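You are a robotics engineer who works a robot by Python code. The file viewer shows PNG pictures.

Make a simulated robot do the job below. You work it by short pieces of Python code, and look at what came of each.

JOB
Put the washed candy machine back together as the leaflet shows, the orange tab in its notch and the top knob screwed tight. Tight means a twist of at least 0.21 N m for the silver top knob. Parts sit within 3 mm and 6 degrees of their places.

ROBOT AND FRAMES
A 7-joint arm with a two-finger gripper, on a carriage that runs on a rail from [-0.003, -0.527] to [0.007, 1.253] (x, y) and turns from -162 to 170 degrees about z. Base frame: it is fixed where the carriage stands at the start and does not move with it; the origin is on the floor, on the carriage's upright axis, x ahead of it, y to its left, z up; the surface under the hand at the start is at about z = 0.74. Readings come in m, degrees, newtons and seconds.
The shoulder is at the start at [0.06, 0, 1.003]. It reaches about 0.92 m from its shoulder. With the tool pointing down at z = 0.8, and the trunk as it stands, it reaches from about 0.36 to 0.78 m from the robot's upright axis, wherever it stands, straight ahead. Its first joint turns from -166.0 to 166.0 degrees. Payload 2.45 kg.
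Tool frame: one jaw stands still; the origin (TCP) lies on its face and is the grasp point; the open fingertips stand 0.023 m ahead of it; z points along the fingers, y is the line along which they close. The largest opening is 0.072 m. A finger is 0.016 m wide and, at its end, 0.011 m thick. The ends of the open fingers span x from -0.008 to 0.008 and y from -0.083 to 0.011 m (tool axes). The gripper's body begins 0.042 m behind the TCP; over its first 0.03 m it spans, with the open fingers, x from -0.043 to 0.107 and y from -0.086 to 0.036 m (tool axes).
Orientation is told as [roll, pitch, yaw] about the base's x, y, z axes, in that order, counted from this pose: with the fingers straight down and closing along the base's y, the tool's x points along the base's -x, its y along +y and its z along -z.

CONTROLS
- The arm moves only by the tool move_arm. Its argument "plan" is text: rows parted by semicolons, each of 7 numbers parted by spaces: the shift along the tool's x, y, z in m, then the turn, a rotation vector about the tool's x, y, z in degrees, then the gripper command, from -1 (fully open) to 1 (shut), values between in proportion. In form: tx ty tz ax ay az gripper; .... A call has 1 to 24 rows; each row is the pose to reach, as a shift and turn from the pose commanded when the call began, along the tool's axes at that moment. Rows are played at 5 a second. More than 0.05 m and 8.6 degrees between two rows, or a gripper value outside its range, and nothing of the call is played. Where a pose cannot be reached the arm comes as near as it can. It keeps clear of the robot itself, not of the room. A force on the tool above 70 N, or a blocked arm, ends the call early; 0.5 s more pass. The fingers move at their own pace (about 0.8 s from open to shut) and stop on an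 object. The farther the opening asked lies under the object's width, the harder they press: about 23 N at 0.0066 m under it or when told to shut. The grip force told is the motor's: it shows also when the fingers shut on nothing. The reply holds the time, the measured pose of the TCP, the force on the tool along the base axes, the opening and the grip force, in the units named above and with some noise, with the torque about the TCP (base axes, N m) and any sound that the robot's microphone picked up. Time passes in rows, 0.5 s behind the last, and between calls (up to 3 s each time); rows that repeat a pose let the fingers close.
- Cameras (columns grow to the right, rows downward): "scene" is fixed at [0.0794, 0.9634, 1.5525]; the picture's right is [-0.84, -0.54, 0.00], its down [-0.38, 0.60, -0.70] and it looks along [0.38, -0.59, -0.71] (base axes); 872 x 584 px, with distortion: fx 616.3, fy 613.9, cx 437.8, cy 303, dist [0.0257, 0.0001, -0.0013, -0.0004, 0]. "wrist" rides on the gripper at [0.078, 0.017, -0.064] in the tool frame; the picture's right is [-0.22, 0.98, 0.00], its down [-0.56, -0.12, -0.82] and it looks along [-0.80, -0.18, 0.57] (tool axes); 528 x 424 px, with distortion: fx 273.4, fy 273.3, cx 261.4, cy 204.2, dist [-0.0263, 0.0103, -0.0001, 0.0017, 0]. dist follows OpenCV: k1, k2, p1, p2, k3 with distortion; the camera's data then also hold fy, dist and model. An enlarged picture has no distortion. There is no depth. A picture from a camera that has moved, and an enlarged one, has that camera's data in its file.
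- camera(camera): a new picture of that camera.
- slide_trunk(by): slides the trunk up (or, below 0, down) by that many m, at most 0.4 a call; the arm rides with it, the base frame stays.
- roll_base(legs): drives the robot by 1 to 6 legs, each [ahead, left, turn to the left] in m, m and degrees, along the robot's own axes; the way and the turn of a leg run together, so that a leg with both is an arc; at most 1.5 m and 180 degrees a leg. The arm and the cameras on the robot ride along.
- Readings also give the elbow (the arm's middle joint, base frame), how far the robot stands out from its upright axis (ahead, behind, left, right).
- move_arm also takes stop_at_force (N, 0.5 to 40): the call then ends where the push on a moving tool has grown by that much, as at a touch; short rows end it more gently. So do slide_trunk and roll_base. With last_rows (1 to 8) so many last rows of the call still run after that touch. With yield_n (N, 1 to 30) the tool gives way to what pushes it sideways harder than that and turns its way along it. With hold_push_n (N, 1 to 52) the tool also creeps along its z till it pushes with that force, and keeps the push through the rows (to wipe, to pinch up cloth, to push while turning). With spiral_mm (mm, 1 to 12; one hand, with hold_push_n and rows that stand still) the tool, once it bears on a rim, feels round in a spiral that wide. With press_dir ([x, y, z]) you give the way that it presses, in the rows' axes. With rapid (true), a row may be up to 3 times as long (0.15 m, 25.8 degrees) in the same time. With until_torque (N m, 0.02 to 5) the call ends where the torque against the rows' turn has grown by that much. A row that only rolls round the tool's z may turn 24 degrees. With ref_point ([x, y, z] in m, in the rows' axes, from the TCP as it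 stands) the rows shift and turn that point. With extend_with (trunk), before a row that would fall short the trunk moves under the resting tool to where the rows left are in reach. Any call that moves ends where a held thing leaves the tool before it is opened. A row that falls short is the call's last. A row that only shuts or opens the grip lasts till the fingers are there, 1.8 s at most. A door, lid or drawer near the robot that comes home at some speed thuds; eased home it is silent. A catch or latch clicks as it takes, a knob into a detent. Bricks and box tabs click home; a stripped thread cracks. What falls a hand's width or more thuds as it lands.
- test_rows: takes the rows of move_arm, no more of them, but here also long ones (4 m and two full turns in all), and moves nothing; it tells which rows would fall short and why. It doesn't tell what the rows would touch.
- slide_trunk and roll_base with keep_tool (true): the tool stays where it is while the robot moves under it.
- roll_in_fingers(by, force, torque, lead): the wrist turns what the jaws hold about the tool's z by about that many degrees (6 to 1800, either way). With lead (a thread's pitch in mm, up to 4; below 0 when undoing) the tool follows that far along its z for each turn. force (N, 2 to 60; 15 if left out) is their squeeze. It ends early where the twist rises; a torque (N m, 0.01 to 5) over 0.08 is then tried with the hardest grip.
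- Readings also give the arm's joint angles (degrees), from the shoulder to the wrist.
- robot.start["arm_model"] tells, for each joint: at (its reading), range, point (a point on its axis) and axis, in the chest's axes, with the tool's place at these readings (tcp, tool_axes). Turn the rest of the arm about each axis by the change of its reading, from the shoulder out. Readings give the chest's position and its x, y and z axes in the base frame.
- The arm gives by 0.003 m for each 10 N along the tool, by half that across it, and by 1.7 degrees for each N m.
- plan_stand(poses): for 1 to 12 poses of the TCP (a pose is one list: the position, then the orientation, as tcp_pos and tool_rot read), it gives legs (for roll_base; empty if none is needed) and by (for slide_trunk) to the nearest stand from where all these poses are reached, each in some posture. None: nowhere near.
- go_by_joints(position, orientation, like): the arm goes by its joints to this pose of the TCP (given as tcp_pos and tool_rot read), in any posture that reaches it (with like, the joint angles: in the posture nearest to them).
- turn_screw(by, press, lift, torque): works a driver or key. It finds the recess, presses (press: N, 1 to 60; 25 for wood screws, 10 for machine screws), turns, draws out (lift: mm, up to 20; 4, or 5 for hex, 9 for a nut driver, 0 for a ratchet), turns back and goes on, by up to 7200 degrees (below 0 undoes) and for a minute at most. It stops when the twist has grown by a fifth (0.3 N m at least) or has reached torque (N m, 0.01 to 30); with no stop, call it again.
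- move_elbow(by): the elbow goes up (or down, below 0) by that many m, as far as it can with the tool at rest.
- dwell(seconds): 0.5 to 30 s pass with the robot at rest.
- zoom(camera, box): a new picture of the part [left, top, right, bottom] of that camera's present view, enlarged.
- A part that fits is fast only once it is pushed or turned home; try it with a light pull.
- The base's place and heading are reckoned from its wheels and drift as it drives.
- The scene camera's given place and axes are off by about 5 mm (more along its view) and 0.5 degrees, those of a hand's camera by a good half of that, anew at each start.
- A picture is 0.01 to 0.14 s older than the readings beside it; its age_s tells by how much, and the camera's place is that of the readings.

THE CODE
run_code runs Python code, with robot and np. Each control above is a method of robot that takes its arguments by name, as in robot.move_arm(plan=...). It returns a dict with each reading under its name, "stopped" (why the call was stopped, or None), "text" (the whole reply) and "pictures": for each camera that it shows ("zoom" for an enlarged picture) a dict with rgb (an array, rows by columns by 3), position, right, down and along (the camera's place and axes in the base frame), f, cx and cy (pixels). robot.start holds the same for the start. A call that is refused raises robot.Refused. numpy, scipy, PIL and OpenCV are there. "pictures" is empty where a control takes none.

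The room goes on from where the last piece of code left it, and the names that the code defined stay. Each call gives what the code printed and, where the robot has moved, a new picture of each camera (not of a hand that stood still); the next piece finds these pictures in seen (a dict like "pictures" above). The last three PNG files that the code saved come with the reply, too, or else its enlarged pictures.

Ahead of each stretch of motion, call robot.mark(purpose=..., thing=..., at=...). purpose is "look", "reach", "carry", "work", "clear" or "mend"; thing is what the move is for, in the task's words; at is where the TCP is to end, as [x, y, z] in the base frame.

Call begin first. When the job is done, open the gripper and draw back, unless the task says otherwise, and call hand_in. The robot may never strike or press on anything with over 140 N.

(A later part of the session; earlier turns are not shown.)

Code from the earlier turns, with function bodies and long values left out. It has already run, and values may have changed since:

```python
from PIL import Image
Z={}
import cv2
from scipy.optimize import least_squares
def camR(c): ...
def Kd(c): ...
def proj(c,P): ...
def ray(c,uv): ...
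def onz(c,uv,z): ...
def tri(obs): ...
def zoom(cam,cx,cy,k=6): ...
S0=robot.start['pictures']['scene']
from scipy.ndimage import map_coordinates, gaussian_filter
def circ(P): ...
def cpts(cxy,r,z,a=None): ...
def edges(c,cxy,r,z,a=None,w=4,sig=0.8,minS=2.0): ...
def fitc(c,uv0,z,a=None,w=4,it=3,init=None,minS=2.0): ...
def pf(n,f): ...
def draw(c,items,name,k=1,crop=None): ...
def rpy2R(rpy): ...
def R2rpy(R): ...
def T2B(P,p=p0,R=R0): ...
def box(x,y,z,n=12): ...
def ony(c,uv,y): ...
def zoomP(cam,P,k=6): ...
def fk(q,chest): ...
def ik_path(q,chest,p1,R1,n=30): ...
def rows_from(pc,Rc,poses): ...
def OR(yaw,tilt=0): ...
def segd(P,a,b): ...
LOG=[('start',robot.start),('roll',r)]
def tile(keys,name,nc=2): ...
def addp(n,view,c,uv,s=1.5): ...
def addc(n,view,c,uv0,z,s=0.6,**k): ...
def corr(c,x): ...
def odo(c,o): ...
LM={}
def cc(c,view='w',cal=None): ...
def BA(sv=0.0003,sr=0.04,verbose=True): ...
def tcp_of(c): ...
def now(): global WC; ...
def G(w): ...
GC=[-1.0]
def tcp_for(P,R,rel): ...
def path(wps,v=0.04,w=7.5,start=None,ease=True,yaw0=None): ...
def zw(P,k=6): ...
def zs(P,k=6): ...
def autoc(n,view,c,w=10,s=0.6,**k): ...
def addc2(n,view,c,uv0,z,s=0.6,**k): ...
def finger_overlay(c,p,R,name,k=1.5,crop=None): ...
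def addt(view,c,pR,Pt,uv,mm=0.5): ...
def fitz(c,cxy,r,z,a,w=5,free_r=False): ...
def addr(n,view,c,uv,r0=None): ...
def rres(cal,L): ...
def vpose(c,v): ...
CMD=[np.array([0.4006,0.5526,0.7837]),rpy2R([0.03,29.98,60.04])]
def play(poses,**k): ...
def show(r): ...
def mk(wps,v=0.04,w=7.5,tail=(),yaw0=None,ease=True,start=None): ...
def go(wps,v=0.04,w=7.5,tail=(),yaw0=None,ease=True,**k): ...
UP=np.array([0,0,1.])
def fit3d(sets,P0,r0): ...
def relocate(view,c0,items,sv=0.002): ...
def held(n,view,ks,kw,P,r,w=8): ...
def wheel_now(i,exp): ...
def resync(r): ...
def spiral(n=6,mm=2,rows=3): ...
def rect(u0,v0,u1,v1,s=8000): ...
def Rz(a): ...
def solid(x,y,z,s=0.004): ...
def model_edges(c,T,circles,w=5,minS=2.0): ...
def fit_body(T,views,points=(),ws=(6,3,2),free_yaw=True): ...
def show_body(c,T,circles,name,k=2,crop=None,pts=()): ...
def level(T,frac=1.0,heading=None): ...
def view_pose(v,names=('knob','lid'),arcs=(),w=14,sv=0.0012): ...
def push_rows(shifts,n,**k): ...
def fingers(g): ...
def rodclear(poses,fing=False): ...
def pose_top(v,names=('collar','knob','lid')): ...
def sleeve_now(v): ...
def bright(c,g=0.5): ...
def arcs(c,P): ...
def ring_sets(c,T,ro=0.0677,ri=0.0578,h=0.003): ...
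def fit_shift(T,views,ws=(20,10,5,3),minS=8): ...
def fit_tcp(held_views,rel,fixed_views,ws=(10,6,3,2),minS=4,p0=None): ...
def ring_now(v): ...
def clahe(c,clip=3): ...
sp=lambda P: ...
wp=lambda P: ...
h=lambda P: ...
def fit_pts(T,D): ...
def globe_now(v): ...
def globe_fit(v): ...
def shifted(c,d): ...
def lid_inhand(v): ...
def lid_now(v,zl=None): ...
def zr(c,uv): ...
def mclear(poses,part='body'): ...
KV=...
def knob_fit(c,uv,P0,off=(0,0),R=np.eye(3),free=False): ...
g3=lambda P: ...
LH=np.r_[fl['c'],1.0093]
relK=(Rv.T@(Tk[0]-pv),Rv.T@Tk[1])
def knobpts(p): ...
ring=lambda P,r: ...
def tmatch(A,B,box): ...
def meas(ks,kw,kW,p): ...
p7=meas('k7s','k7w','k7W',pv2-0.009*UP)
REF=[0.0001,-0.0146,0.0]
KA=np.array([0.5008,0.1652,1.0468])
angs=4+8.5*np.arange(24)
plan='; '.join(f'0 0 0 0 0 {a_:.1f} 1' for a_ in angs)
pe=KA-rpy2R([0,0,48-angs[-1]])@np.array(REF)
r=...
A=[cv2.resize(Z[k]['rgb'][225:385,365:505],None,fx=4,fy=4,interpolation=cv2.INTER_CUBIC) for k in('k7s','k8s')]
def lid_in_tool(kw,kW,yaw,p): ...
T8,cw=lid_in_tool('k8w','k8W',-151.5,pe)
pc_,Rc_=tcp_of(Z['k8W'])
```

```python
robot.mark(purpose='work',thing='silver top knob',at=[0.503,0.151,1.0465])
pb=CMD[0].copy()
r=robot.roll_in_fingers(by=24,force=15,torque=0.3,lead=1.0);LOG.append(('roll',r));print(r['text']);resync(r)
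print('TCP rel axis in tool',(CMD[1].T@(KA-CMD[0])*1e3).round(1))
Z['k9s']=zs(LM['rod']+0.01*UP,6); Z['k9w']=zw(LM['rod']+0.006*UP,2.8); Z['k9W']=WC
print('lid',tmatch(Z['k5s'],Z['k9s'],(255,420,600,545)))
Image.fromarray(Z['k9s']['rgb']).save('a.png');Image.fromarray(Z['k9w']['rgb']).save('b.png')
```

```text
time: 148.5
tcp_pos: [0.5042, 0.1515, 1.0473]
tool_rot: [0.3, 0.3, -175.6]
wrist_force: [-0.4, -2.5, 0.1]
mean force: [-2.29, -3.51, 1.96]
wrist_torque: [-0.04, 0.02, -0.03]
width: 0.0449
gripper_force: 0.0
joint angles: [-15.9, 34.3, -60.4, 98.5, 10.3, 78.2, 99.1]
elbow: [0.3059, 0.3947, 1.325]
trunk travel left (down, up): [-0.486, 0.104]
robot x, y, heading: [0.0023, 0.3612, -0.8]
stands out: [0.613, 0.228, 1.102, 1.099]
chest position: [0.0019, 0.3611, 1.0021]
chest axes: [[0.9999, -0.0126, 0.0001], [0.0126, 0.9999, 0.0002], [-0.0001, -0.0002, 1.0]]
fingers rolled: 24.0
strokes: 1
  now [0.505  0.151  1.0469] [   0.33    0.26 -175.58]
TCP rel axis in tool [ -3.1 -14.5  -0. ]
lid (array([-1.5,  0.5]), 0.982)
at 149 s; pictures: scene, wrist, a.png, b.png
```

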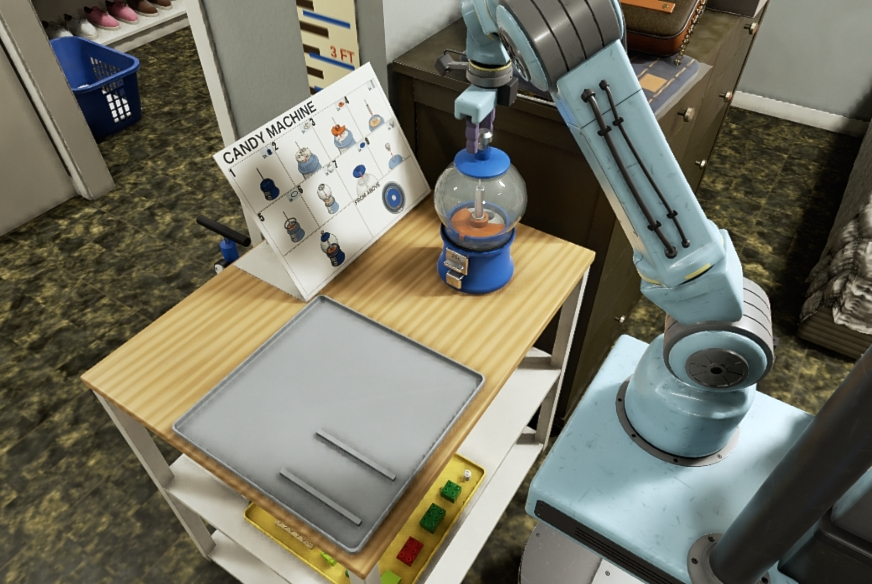

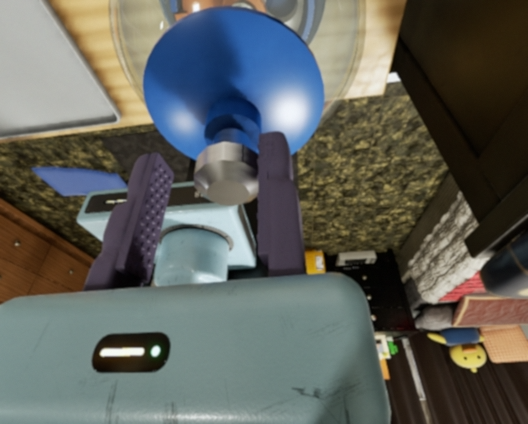

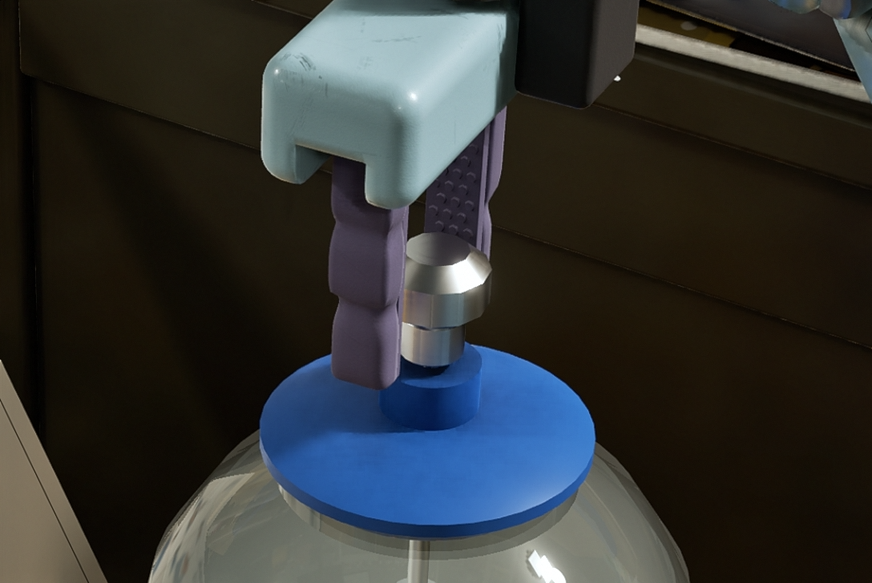

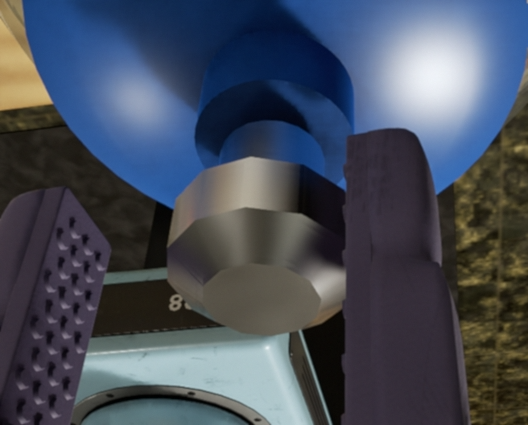

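```python
GC[0]=G(0.0449)
print([k for k in Z])
def knob_edges():
    V=KV.reshape(3,12,3) if abs(KV[0,2]-KV[11,2])<1e-6 else KV.reshape(12,3,3).transpose(1,0,2)
    return V
V=knob_edges();print(V[:,0],np.degrees(np.arctan2(V[0,:,1],V[0,:,0])).round(1))
cw=cc(Z['k9w']);pc_,Rc_=tcp_of(Z['k9W'])
T9,_=lid_in_tool('k9w','k9W',-175.6,CMD[0])
def kp(rel,phi,p,R):
    return (p+R@rel, R@Rotation.from_euler('z',phi,degrees=True).as_matrix()@relK[1])
from scipy.spatial.transform import Rotation
Tk=kp(np.array([-0.0025,-0.0146,0.0036]),0,pc_,Rc_)
draw(cw,[T2B(KV,*Tk),ring(T9[0],0.014),ring(T9[0]-0.0221*UP,0.04685)],'b.png',2)
Z['k9b']=zs(np.array([0.5,0.165,0.85]),3.5);Image.fromarray(Z['k9b']['rgb']).save('a.png')
vt=(relK[1]@V[1].T).T;print(np.degrees(np.arctan2(vt[:,1],vt[:,0])).round(1))
```

```text
['base', 'tray', 'wbase', 'wheel', 'orange', 'lid', 'globe', 'ring', 'knob', 'grip', 'basetop', 'rod', 'w0_sleeve', 'w0_rodtop', 'w0_base', 'g1', 'w1_wheel', 'w1_orange', 'w1_lid', 'w1_sleeve', 'w1_base', 'w1_globe', 'w1_ring', 'w2_wheel', 'w2_wheelb', 'w2_orange', 'w2_lid', 'w2_ring', 'g2', 'w3_wheel', 'w3_wheelb', 'g3', 'w3_orange', 'w4_rod', 'w4_wheel', 'w4_hub', 'g4', 'w4_rod6', 'w4_knob', 'w4_orange', 'w4_ring', 'g5', 'w5_wheel', 'w5_orange', 'w5_base', 'w5_knob', 'w5_sleeve', 'g6', 'w6_hub', 'b6', 'w6_knob', 'w6_orange', 'w6_wheel', 'w6_h', 'g7', 'w7_hub', 'w7k', 'w7o', 'w7w', 'w7h', 'w7g', 'w8k', 'w8o', 'w8w', 'w8h', 'w8g', 'g9', 'w9_hub', 'g10', 'w10', 'w11o', 'w11h', 'b11', 'w11b', 'w11g', 'w11r', 'w12o', 'g12', 'w13o', 'w13h', 'g13', 'w13k', 'w13l', 'w14o', 'w14h', 'g14', 'w14k', 'w14l', 'w14c', 'w15h', 'g16', 'w16', 'w16h', 'g17', 'w17h', 'g18', 'w18', 'w18t', 'w18h', 'g19', 'w19', 'w20s', 'b20', 'w20k', 'w20l', 'w21s', 'g21', 'w22s', 'w22b', 'g22', 'w22c', 'w22k', 'w22l',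 'w23g', 'w24g', 'w25g', 'g26', 'ring2', 'w27', 'g27', 'b27', 'w27g', 'w27n', 'w28', 'w28n', 'w29', 'w29n', 'w30', 'g30', 'w30n', 'w30r', 'g30b', 'w31', 'w31n', 'g31', 'g31b', 'w31g', 'w32', 'w32n', 'w32g', 'w33', 'w33n', 'w33g', 'w34', 'w34n', 'w34g', 'g35', 'g36', 'gl', 'w37', 'g37', 'b37', 'w37l', 'w38', 'w39', 'g39', 'w40', 'g40', 'w41', 'w41g', 'w41t', 'w41r', 'w42', 'w42g', 'w42t', 'w42r', 'w43', 'w43g', 'w43t', 'w43r', 'w43L', 'lf', 'w44', 'b44', 'w44b', 'w45', 'w45b', 'w46', 'w46b', 'w46g', 'w46L', 'kn', 'w50', 'b50', 'w51', 'w52', 'w53', 'g53', 'k5s', 'k5w', 'k5W', 'k6s', 'k6w', 'k6W', 'k7s', 'k7w', 'k7W', 'k8s', 'k8w', 'k8W', 'k9s', 'k9w', 'k9W']
[[ 0.009   0.0008  0.    ]
 [ 0.0149  0.0013 -0.0051]
 [ 0.0149  0.0013 -0.0146]] [   5.   35.   65.   95.  125.  155. -175. -145. -115.  -85.  -55.  -25.]
shift fit [0.5001 0.1648 1.01  ] med px 0.23
k9w [ -4.01 -14.91  37.26]
[-136.  -166.1  163.9  133.9  103.9   74.    44.2   14.3  -15.7  -45.7  -75.7 -105.8]
at 149 s; pictures: b.png, a.png
```

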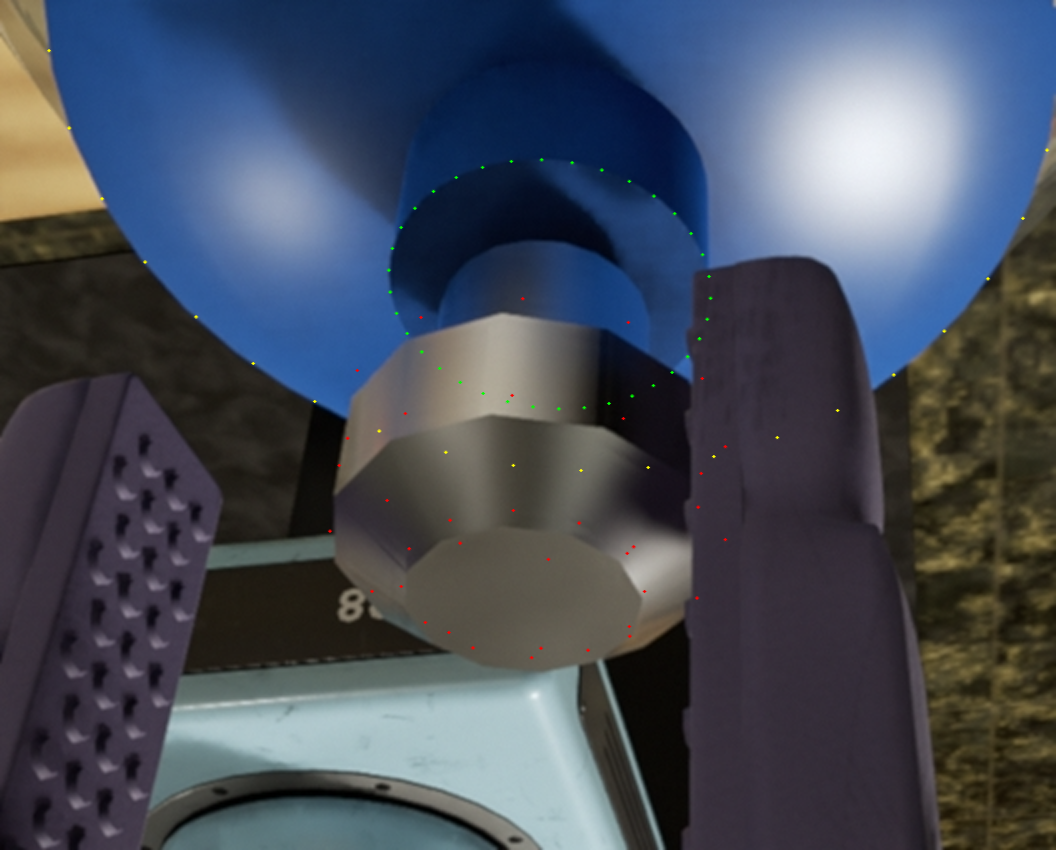

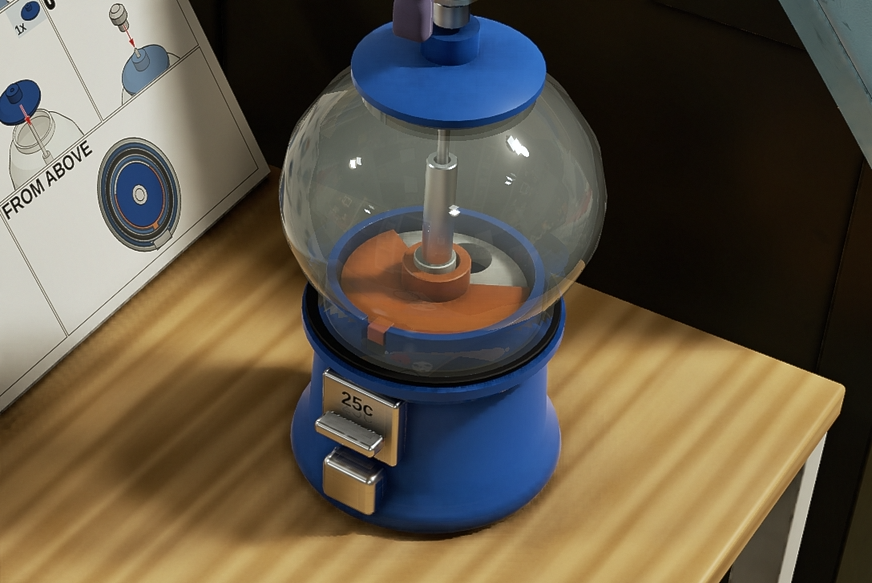

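```python
def kverts(x):
    # x: top centre in tool (3), phi (deg about tool z; 0 = flats square to the jaws)
    a_=np.radians(15+x[3]+30*np.arange(-6,7))
    return [np.array(x[:3])+np.c_[r_*np.cos(a_),r_*np.sin(a_),np.full(13,z_)] for r_,z_ in((0.009,0),(0.015,0.0051),(0.015,0.0146),(0.009,0.0302))]
SEG=[(0,range(12)),(1,range(3,9)),(2,range(4,9)),(3,range(4,8))]
def ksamp(x):
    Vs=kverts(x);A=[];B=[]
    for j,idx in SEG:
        for i in idx:
            for t in(0.15,0.3,0.5,0.7,0.85):
                A.append(Vs[j][i]*(1-t)+Vs[j][i+1]*t);B.append(Vs[j][i+1]-Vs[j][i])
    return np.array(A),np.array(B)
def fit_knob(kw,kW,x0,name=None):
    cw=cc(Z[kw]);pc_,Rc_=tcp_of(Z[kW]);im=gaussian_filter(np.sqrt(cw['rgb'].astype(float))*16,(0.9,0.9,0))
    P=lambda A:proj(cw,A@Rc_.T+pc_)
    def geo(x):
        A,B=ksamp(x);p=P(A);t=P(A+B*.01)-p;t/=np.linalg.norm(t,axis=1,keepdims=True);return p,np.c_[-t[:,1],t[:,0]]
    samp=lambda q:np.stack([map_coordinates(im[...,k],[q[...,1],q[...,0]],order=1,mode='nearest') for k in range(3)],-1)
    def score(x):
        p,n=geo(x);return np.sqrt(np.linalg.norm(samp(p+n)-samp(p-n),axis=1)).mean()
    best=None
    for ph in(-10,-5,0,5,10,15):
        x=np.r_[x0[:3],ph]
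        for w in(9,5,3,2):
            p,n=geo(x);s=np.arange(-w,w+.01,.25);v=samp(p[:,None]+s[None,:,None]*n[:,None]);v=gaussian_filter(v,(0,2,0),mode='nearest')
            g=np.linalg.norm(np.gradient(v,.25,axis=1),axis=2);i=g.argmax(1);ok=(i>0)&(i<len(s)-1)&(g.max(1)>3);e=p+s[i][:,None]*n
            x=least_squares(lambda y:((P(ksamp(y)[0])-e)*n).sum(1)[ok],x,x_scale=[.001,.001,.001,3],loss='cauchy',f_scale=w/4).x
        sc=score(x)
        if best is None or sc>best[0]:best=(sc,x)
    x=best[1];x[3]=(x[3]+15)%30-15
    print(kw,'knob in tool mm',(x[:3]*1e3).round(2),'phi',x[3].round(1),'score',round(best[0],2))
    if name:draw(cw,[np.vstack(kverts(x))@Rc_.T+pc_,ksamp(x)[0]@Rc_.T+pc_],name,2)
    return x
x7=fit_knob('k7w','k7W',[0.0002,-0.0146,0.0033]);x8=fit_knob('k8w','k8W',[0.0002,-0.0146,0.0033]);x9=fit_knob('k9w','k9W',[-0.004,-0.0149,0.003],'b.png')
def same_zoom(c):
    u=proj(S0,c['position']+np.array(c['along']))[0];return u
for k in('b44','b50','b37'):print(k,Z[k]['f'],Z[k]['cx'],Z[k]['cy'],Z[k]['along'])
print(Z['k9b']['f'],Z['k9b']['cx'],Z['k9b']['cy'],Z['k9b']['along'])
```

```text
k7w knob in tool mm [  0.65 -14.41   3.1 ] phi -2.5 score 6.95
k8w knob in tool mm [  0.8  -14.31   2.92] phi -2.7 score 7.57
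k9w knob in tool mm [ -3.26 -14.78   2.75] phi -6.0 score 4.97
b44 2764.8 249.3 763.2 [ 0.3777 -0.5922 -0.7117]
b50 2149.1 363.9 523.7 [ 0.3777 -0.5922 -0.7117]
b37 3663.5 197.1 815.8 [ 0.3777 -0.5922 -0.7117]
2160.3 293.6 565.1 [ 0.3777 -0.5922 -0.7117]
at 149 s; pictures: b.png
```

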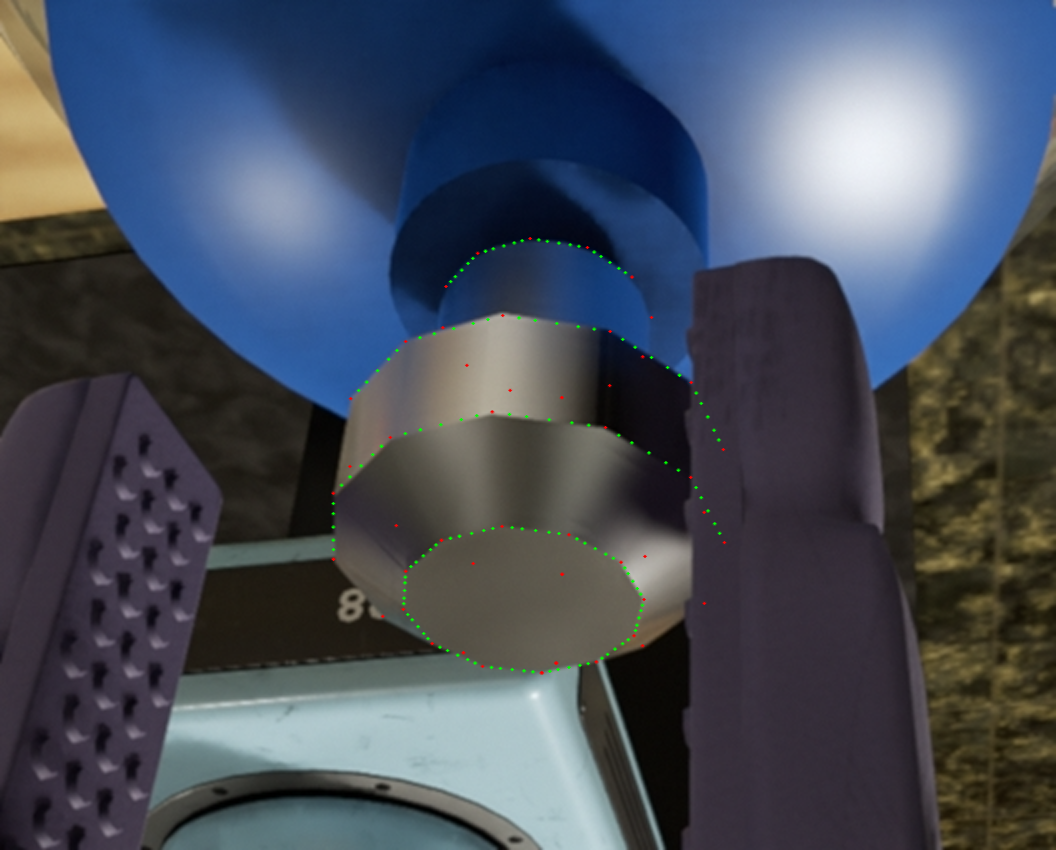

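```python
Sc=cc(S0,'S')
fl=onz(Sc,[(572,425),(700,200)],0.0);print('dresser foot',fl)
for z in(0.8,0.9,1.0):print(z,onz(Sc,[(390,65),(640,143),(752,10)],z).round(3).tolist())
for z in(0.95,1.0,1.05):print('leaflet top',z,onz(Sc,[(370,62),(213,155)],z).round(3).tolist())
print('leaflet foot',onz(Sc,[(430,190),(305,301),(235,263)],0.74).round(3).tolist())
def ease_angles(total,step,ramp=2):
    n=int(np.ceil(abs(total)/step))+ramp
    w=np.ones(n);
    for i in range(ramp):w[i]=w[-1-i]=(i+1)/(ramp+1)
    return np.cumsum(w)/w.sum()*total
angs=ease_angles(-273.4,18);print(angs.round(1))
plan='; '.join(f'-0.0045 0.0083 0 0 0 {a_:.1f} {GC[0]:.3f}' for a_ in angs)
print(robot.test_rows(plan=plan,ref_point=[0,-0.0225,0])['text'][-300:])
```

```text
dresser foot [[ 0.2934 -0.1128  0.    ]
 [ 0.3051 -1.4353  0.    ]]
0.8 [[1.09, -0.368, 0.8], [0.369, -0.354, 0.8], [0.35, -1.299, 0.8]]
0.9 [[0.958, -0.194, 0.9], [0.331, -0.182, 0.9], [0.314, -1.003, 0.9]]
1.0 [[0.825, -0.02, 1.0], [0.292, -0.009, 1.0], [0.278, -0.707, 1.0]]
leaflet top 0.95 [[0.937, -0.095, 0.95], [0.943, 0.363, 0.95]]
leaflet top 1.0 [[0.867, -0.008, 1.0], [0.873, 0.412, 1.0]]
leaflet top 1.05 [[0.797, 0.078, 1.05], [0.802, 0.461, 1.05]]
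leaflet foot [[0.722, -0.008, 0.74], [0.723, 0.415, 0.74], [0.91, 0.41, 0.74]]
[  -5.7  -17.1  -34.2  -51.3  -68.4  -85.4 -102.5 -119.6 -136.7 -153.8 -170.9 -188.  -205.  -222.1 -239.2 -256.3 -267.7 -273.4]
every row is in reach
at 149 s; pictures: scene, wrist
```

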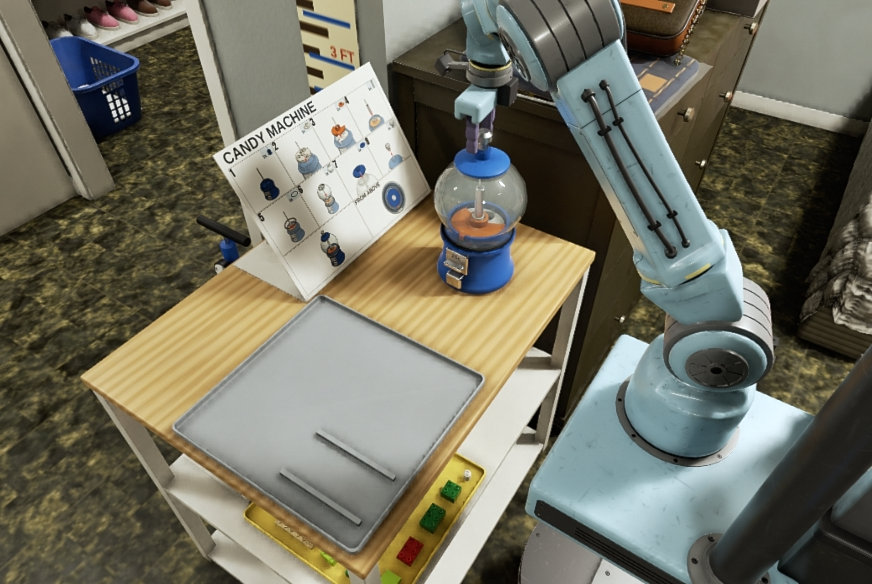

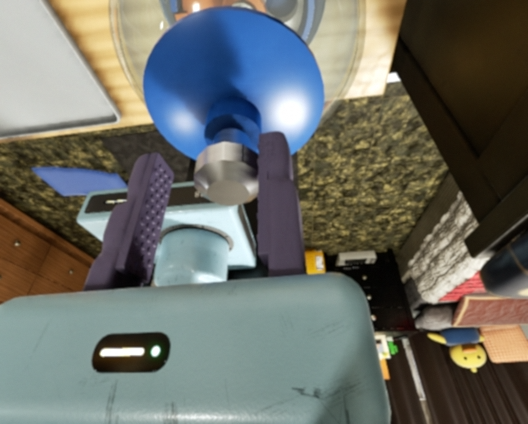

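```python
def orbit_plan(c0,rows):
    out=[]
    for ang,c,dz,g in rows:
        t=np.radians(ang);Rm=np.array([[np.cos(t),-np.sin(t)],[np.sin(t),np.cos(t)]])
        s=np.array(c0)-Rm@np.array(c)
        out.append(f'{s[0]:.5f} {s[1]:.5f} {dz:.5f} 0 0 {ang:.2f} {g:.3f}')
    return '; '.join(out)
angs=np.r_[-1.5,-1.5+ease_angles(-271.9,18)]
n=len(angs);cy=np.full(n,-0.0215);cy[0]=-0.019;cy[-3:]=[-0.020,-0.018,-0.0165]
cx=np.zeros(n);cx[0]=-0.002
wd=np.full(n,0.0449);wd[-2:]=0.038
rows=[(angs[i],(cx[i],cy[i]),0,G(wd[i])) for i in range(n)]
pe=KA-rpy2R([0,0,97.8])@np.array([0,-0.0165,0])
robot.mark(purpose='work',thing='silver top knob',at=pe.round(4).tolist())
r=robot.move_arm(plan=orbit_plan((-0.0048,-0.0138),rows),rapid=True,stop_at_force=10);LOG.append(('back',r));show(r);resync(r);GC[0]=G(0.038)
def look(tag,x0,yaw):
    Z[tag+'s']=zs(LM['rod']+0.01*UP,6); Z[tag+'w']=zw(LM['rod']+0.006*UP,2.8); Z[tag+'W']=WC
    print('lid',tmatch(Z['k5s'],Z[tag+'s'],(255,420,600,545)))
    x=fit_knob(tag+'w',tag+'W',x0,'b.png');T,_=lid_in_tool(tag+'w',tag+'W',yaw,CMD[0]);pc_,Rc_=tcp_of(WC)
    print('gap mm',round(((Rc_.T@(T[0]-pc_))[2]-x[2]-0.0302)*1e3,2))
    Image.fromarray(Z[tag+'s']['rgb']).save('a.png');return x
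x10=look('k10',[0,-0.0165,0.003],97.8);print([l for l in r['text'].split('\n') if l.startswith(('joints allow','elbow','tool_rot'))])
```

```text
time: 153.6 | wrist_force: [-0.2, -1.0, 0.2] | wrist_torque: [0.01, 0.0, -0.01] | width: 0.0374 | gripper_force: 0.1 | joint angles: [29.7, 19.9, 7.0, 103.3, -21.0, 66.9, -139.0] | stopped: None
  now [0.4839 0.1637 1.0453] [-0.01 -0.07 98.3 ]
lid (array([-1.5,  0.5]), 0.961)
k10w knob in tool mm [  0.86 -16.4    2.27] phi -1.9 score 6.91
shift fit [0.5003 0.1646 1.009 ] med px 0.24
k10w [  0.6  -16.48  36.69]
gap mm 4.22
['tool_rot: [0.0, -0.1, 98.4]', 'elbow: [0.2117, 0.2781, 1.371]', "joints allow a turn about the tool's z of: [360.0, -40.0]"]
at 154 s; pictures: scene, wrist, b.png, a.png
```

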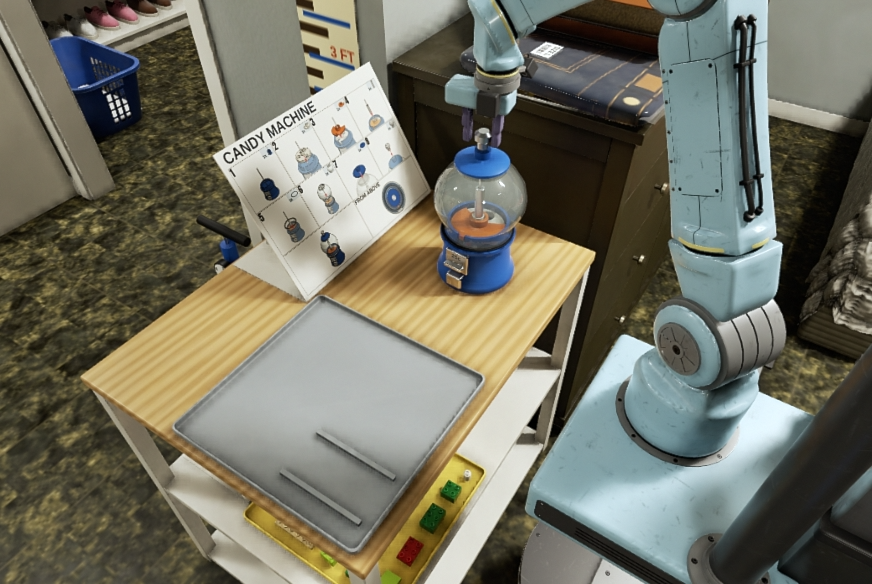

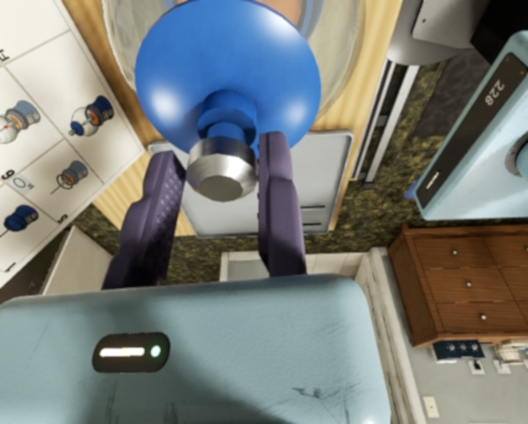

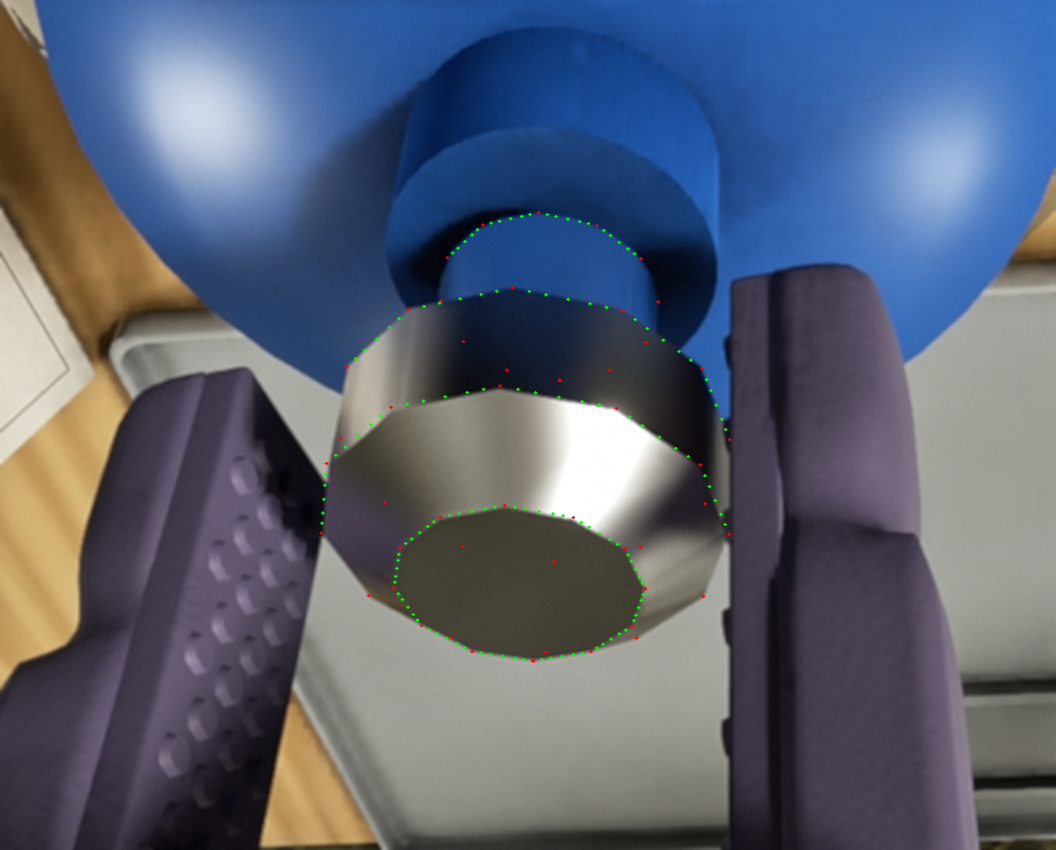

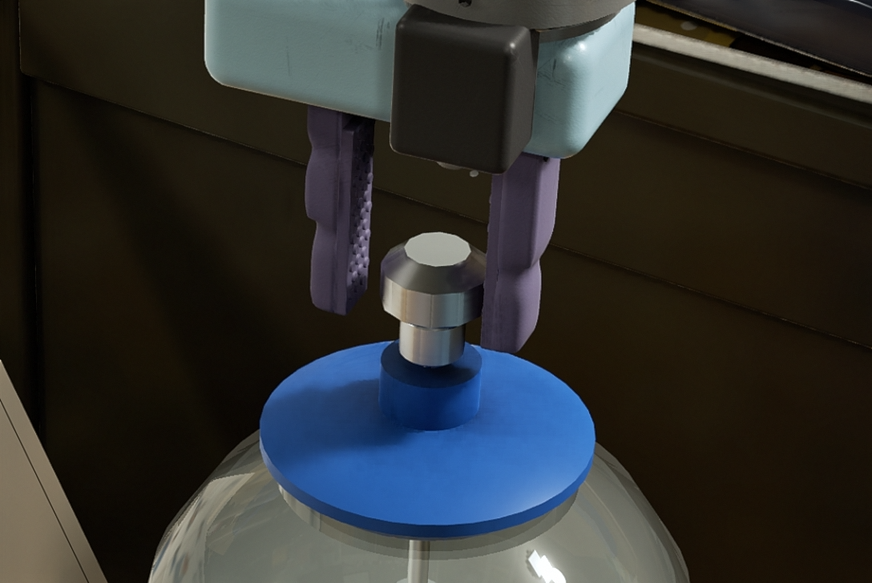

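```python
def fwd_plan(x,total,step,lead,ramp=2,dphi=0.0):
    # ref point = where the knob's axis lies once gripped
    s=np.array([x[0]-0.0006,x[1]+0.0144,0.0]);s[2]=np.clip(x[2]-0.0028,-0.001,0.001)
    rows=[f'{s[0]:.5f} {s[1]:.5f} {s[2]:.5f} 0 0 {dphi:.2f} {GC[0]:.3f}',f'{s[0]:.5f} {s[1]:.5f} {s[2]:.5f} 0 0 {dphi:.2f} 1']
    for a_ in ease_angles(total,step,ramp):rows.append(f'{s[0]:.5f} {s[1]:.5f} {s[2]+lead*1e-3*a_/360:.5f} 0 0 {dphi+a_:.2f} 1')
    return '; '.join(rows)
REF=[0.0,-0.0144,0.0]
pe=KA-0.002*UP-rpy2R([0,0,98.3-330])@np.array(REF)
robot.mark(purpose='work',thing='silver top knob',at=pe.round(4).tolist())
r=robot.move_arm(plan=fwd_plan(x10,330,16.6,1.3),ref_point=REF,rapid=True,until_torque=0.2);LOG.append(('turn',r));show(r);resync(r);GC[0]=1.0
x11=look('k11',[0.0005,-0.0144,0.003],R2rpy(CMD[1])[2]);print([l for l in r['text'].split('\n') if l.startswith(('joints allow','elbow','tool_rot'))])
```

```text
time: 159.9 | wrist_force: [2.6, -2.4, 2.7] | wrist_torque: [0.06, 0.01, -0.06] | width: 0.0289 | gripper_force: 23.3 | joint angles: [-24.0, 42.3, -77.3, 102.1, 18.6, 85.8, 141.7] | stopped: None
  now [0.489  0.157  1.0454] [  0.06   0.31 127.68]
lid (array([-1.  ,  0.75]), 0.977)
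k11w knob in tool mm [ -0.07 -14.47   2.94] phi -2.9 score 6.8
shift fit [0.5001 0.1661 1.0087] med px 0.25
k11w [ -0.71 -14.61  36.72]
gap mm 3.58
['tool_rot: [0.0, 0.5, 127.7]', 'elbow: [0.3319, 0.4358, 1.2982]', "joints allow a turn about the tool's z of: [100.0, -360.0]"]
at 160 s; pictures: scene, wrist, b.png, a.png
```

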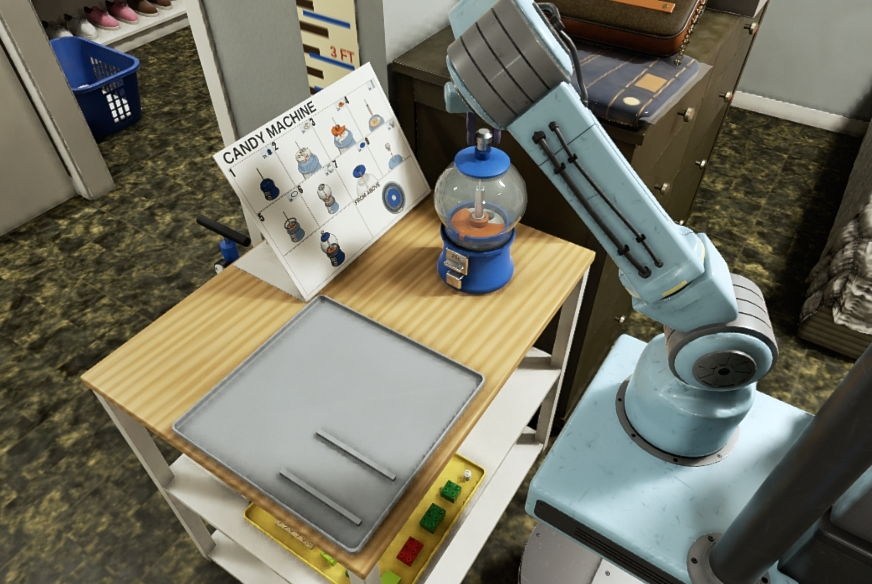

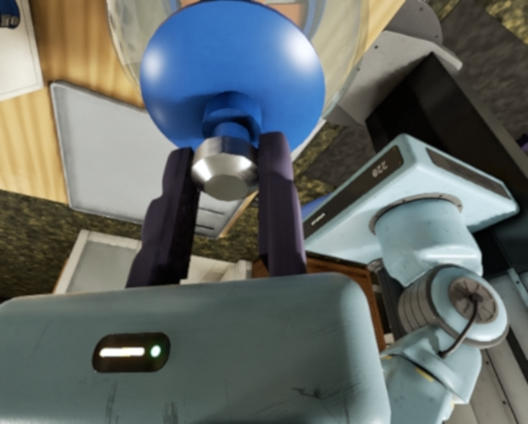

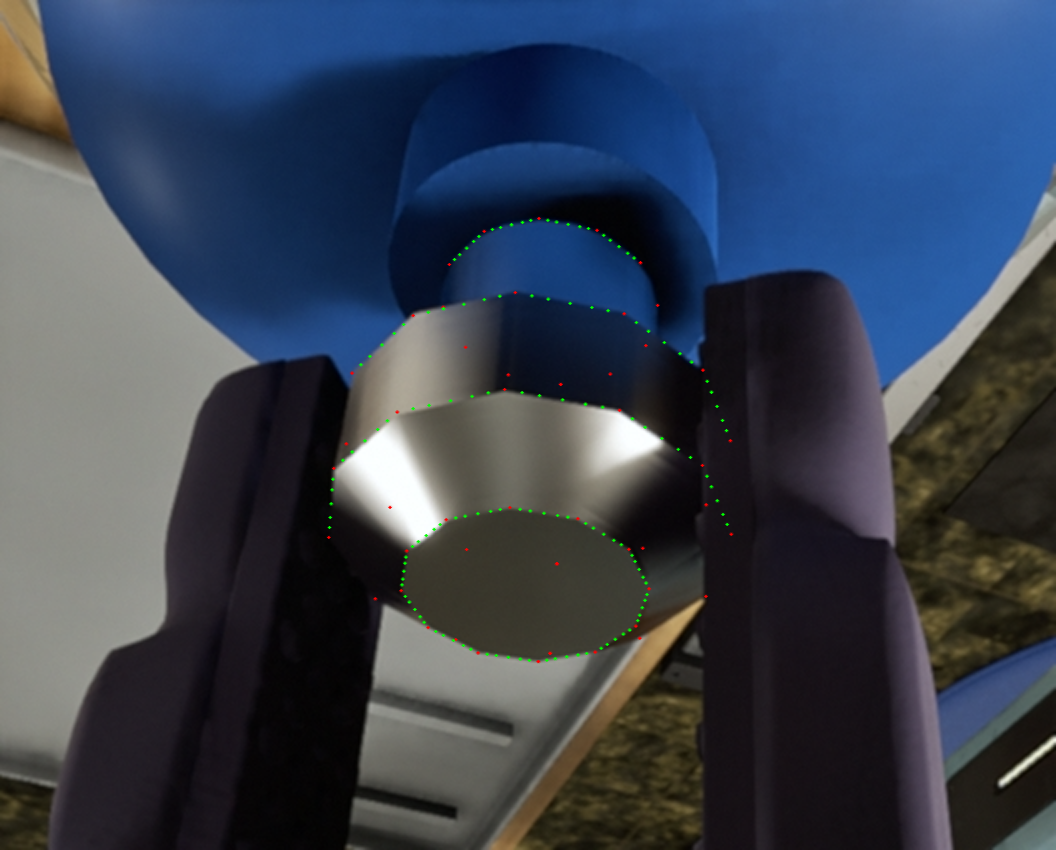

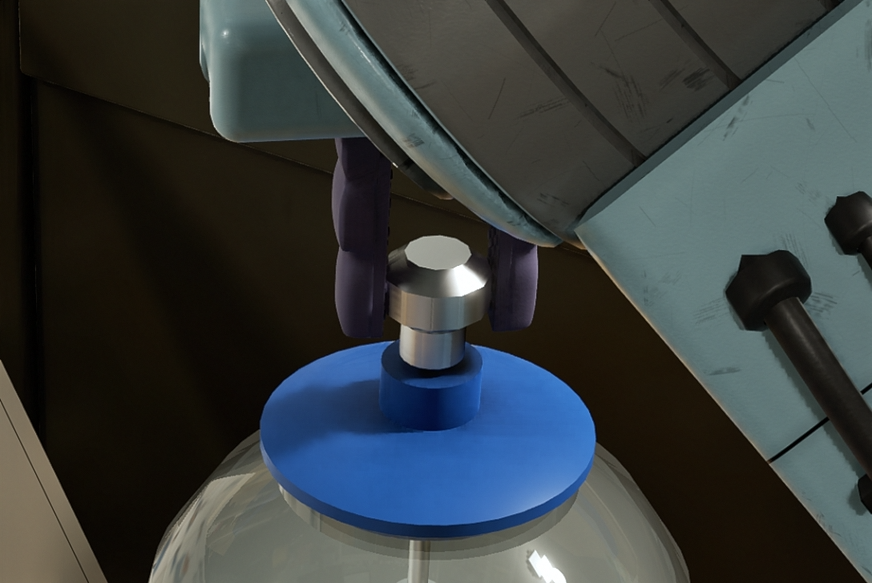

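```python
print('knob',tmatch(Z['k10s'],Z['k11s'],(398,228,475,375)))
def back(total=330,dz=0.0):
    yaw=R2rpy(CMD[1])[2]+total
    angs=np.r_[0,-1.5,-1.5+ease_angles(-(total-1.5),19)]
    n=len(angs);cy=np.full(n,-0.0205);cy[0]=-0.0144;cy[1]=-0.0185;cy[-3:]=[-0.0195,-0.018,-0.0165]
    wd=np.full(n,0.042);wd[-2:]=0.038
    rows=[(angs[i],(0,cy[i]),dz*(i>0),G(wd[i])) for i in range(n)]
    pe=np.r_[KA[:2],CMD[0][2]]-rpy2R([0,0,yaw])@np.array([0,-0.0165,0])
    robot.mark(purpose='work',thing='silver top knob',at=pe.round(4).tolist())
    r=robot.move_arm(plan=orbit_plan((0,-0.0144),rows),rapid=True,stop_at_force=12);LOG.append(('back',r));show(r);resync(r);GC[0]=G(0.038);return r
def fwd(x,total=330,step=16.6,tq=0.2):
    pe=np.r_[KA[:2],CMD[0][2]-0.001]-rpy2R([0,0,R2rpy(CMD[1])[2]-total])@np.array(REF)
    robot.mark(purpose='work',thing='silver top knob',at=pe.round(4).tolist())
    r=robot.move_arm(plan=fwd_plan(x,total,step,1.0),ref_point=REF,rapid=True,until_torque=tq);LOG.append(('turn',r));show(r);resync(r);GC[0]=1.0;return r
r=back()
x12=look('k12',[0.0005,-0.0165,0.003],R2rpy(CMD[1])[2]);print('knob',tmatch(Z['k10s'],Z['k12s'],(398,228,475,375)))
if not r['stopped'] and abs(x12[0])<0.003 and abs(x12[1]+0.0165)<0.002 and abs(x12[3]+2.5)<6:
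    r=fwd(x12)
    x13=look('k13',[0.0005,-0.0144,0.003],R2rpy(CMD[1])[2]);print('knob',tmatch(Z['k11s'],Z['k13s'],(398,228,475,375)))
```

```text
knob (array([0.25, 3.25]), 0.489)
time: 166.4 | wrist_force: [0.2, 0.1, -0.5] | wrist_torque: [0.03, 0.01, 0.03] | width: 0.0375 | gripper_force: 0.1 | joint angles: [30.5, 20.0, 7.9, 103.2, -21.4, 66.8, -138.5] | stopped: None
  now [0.485  0.1626 1.0456] [-0.05  0.07 98.14]
lid (array([-1.25,  0.75]), 0.965)
k12w knob in tool mm [ -0.51 -16.64   2.29] phi -3.0 score 6.96
shift fit [0.5013 0.1659 1.01  ] med px 0.23
k12w [ -1.17 -16.79  36.24]
gap mm 3.75
knob (array([0., 3.]), 0.99)
time: 172.5 | wrist_force: [-1.6, 0.1, 0.0] | wrist_torque: [-0.02, -0.04, 0.02] | width: 0.0288 | gripper_force: 22.7 | joint angles: [-23.6, 41.5, -76.1, 102.2, 18.0, 85.0, 142.4] | stopped: None
  now [0.4884 0.1576 1.0442] [  0.07   0.18 127.95]
lid (array([-0.5,  0.5]), 0.977)
k13w knob in tool mm [  0.99 -14.46   2.53] phi -2.6 score 6.61
shift fit [0.4999 0.1669 1.009 ] med px 0.2
k13w [  0.23 -14.53  35.57]
gap mm 2.84
knob (array([0.  , 2.75]), 0.99)
at 173 s; pictures: scene, wrist, b.png, a.png
```

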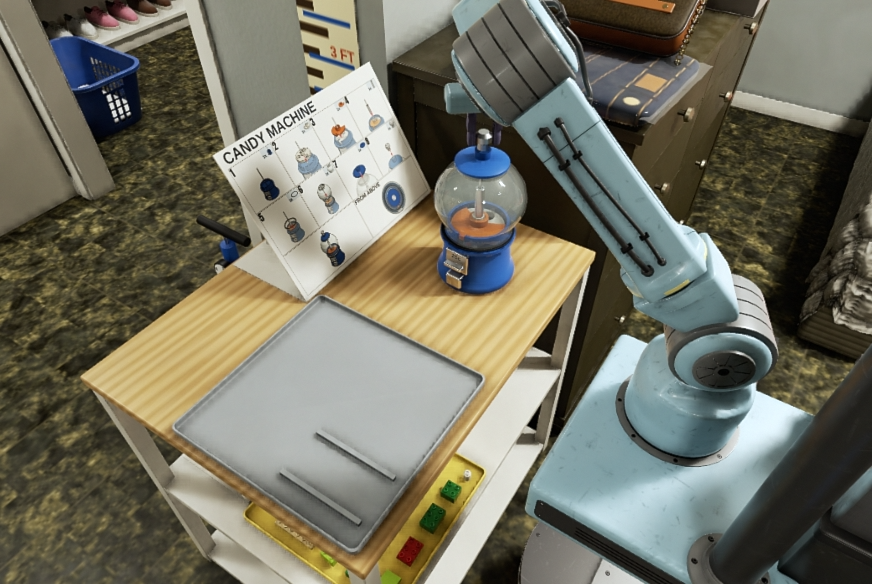

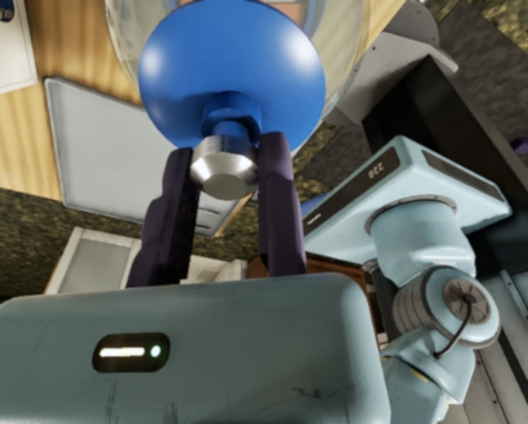

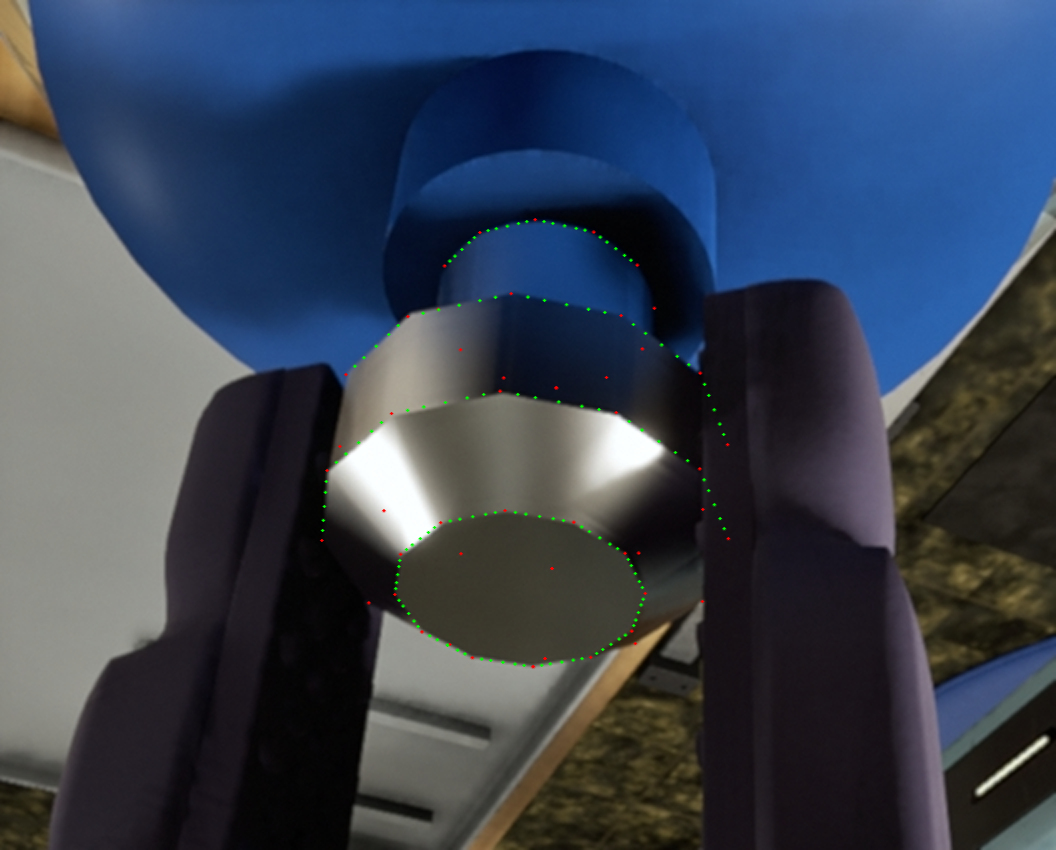

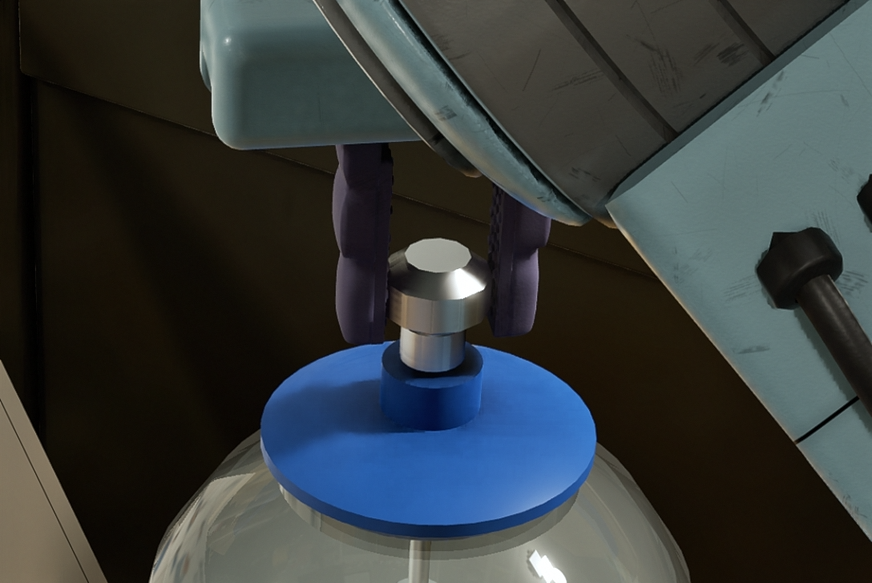

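```python
r=back()
x14=look('k14',[0.0005,-0.0165,0.003],R2rpy(CMD[1])[2]);print('knob',tmatch(Z['k10s'],Z['k14s'],(398,228,475,375)))
if not r['stopped'] and abs(x14[0])<0.003 and abs(x14[1]+0.0165)<0.002 and abs(x14[3]+2.5)<6:
    xx=x14.copy();xx[:2]=0.5*(x14[:2]+[0.0006,-0.0165])
    r=fwd(xx,tq=0.17)
    x15=look('k15',[0.0005,-0.0144,0.003],R2rpy(CMD[1])[2]);print('knob',tmatch(Z['k11s'],Z['k15s'],(398,228,475,375)))
    def scene_gap(k):
        cs=cc(Z[k],'S')
        Tl=fit_shift((LH,np.eye(3)),[(cs,[(0.014,0,40,200)])],ws=(4,2),minS=1.5)
        return cs
    cs=cc(Z['k15s'],'S')
    draw(cs,[ring(LH,0.014),ring(np.r_[KA[:2],LH[2]],0.009),ring(np.r_[KA[:2],LH[2]+0.0302],0.009)],'a.png',6,(365,225,505,400))
```

```text
time: 178.5 | wrist_force: [0.9, -0.5, 0.2] | wrist_torque: [-0.01, 0.02, 0.01] | width: 0.0374 | gripper_force: 0.0 | joint angles: [31.0, 19.9, 8.5, 103.4, -21.7, 66.8, -138.2] | stopped: None
  now [0.4833 0.1627 1.0456] [ 0.06  0.03 98.14]
lid (array([-0.5 ,  0.75]), 0.958)
k14w knob in tool mm [  0.53 -17.46   3.88] phi -1.9 score 6.97
shift fit [0.5002 0.165  1.0105] med px 0.23
k14w [  0.27 -17.43  36.44]
gap mm 2.36
knob (array([0.5, 6. ]), 0.986)
time: 186.6 | wrist_force: [-1.2, -1.7, 1.3] | wrist_torque: [0.01, 0.02, 0.0] | width: 0.0289 | gripper_force: 22.9 | joint angles: [-23.5, 41.2, -75.5, 102.4, 18.0, 84.1, 143.3] | stopped: None
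  now [0.4882 0.1572 1.0442] [  0.09   0.31 127.83]
lid (array([-0.5 ,  0.75]), 0.977)
k15w knob in tool mm [  1.11 -14.45   2.77] phi -2.3 score 6.67
shift fit [0.5002 0.1658 1.01  ] med px 0.23
k15w [  0.5  -14.47  34.67]
gap mm 1.7
knob (array([0., 6.]), 0.979)
at 187 s; pictures: scene, wrist, b.png, a.png
```

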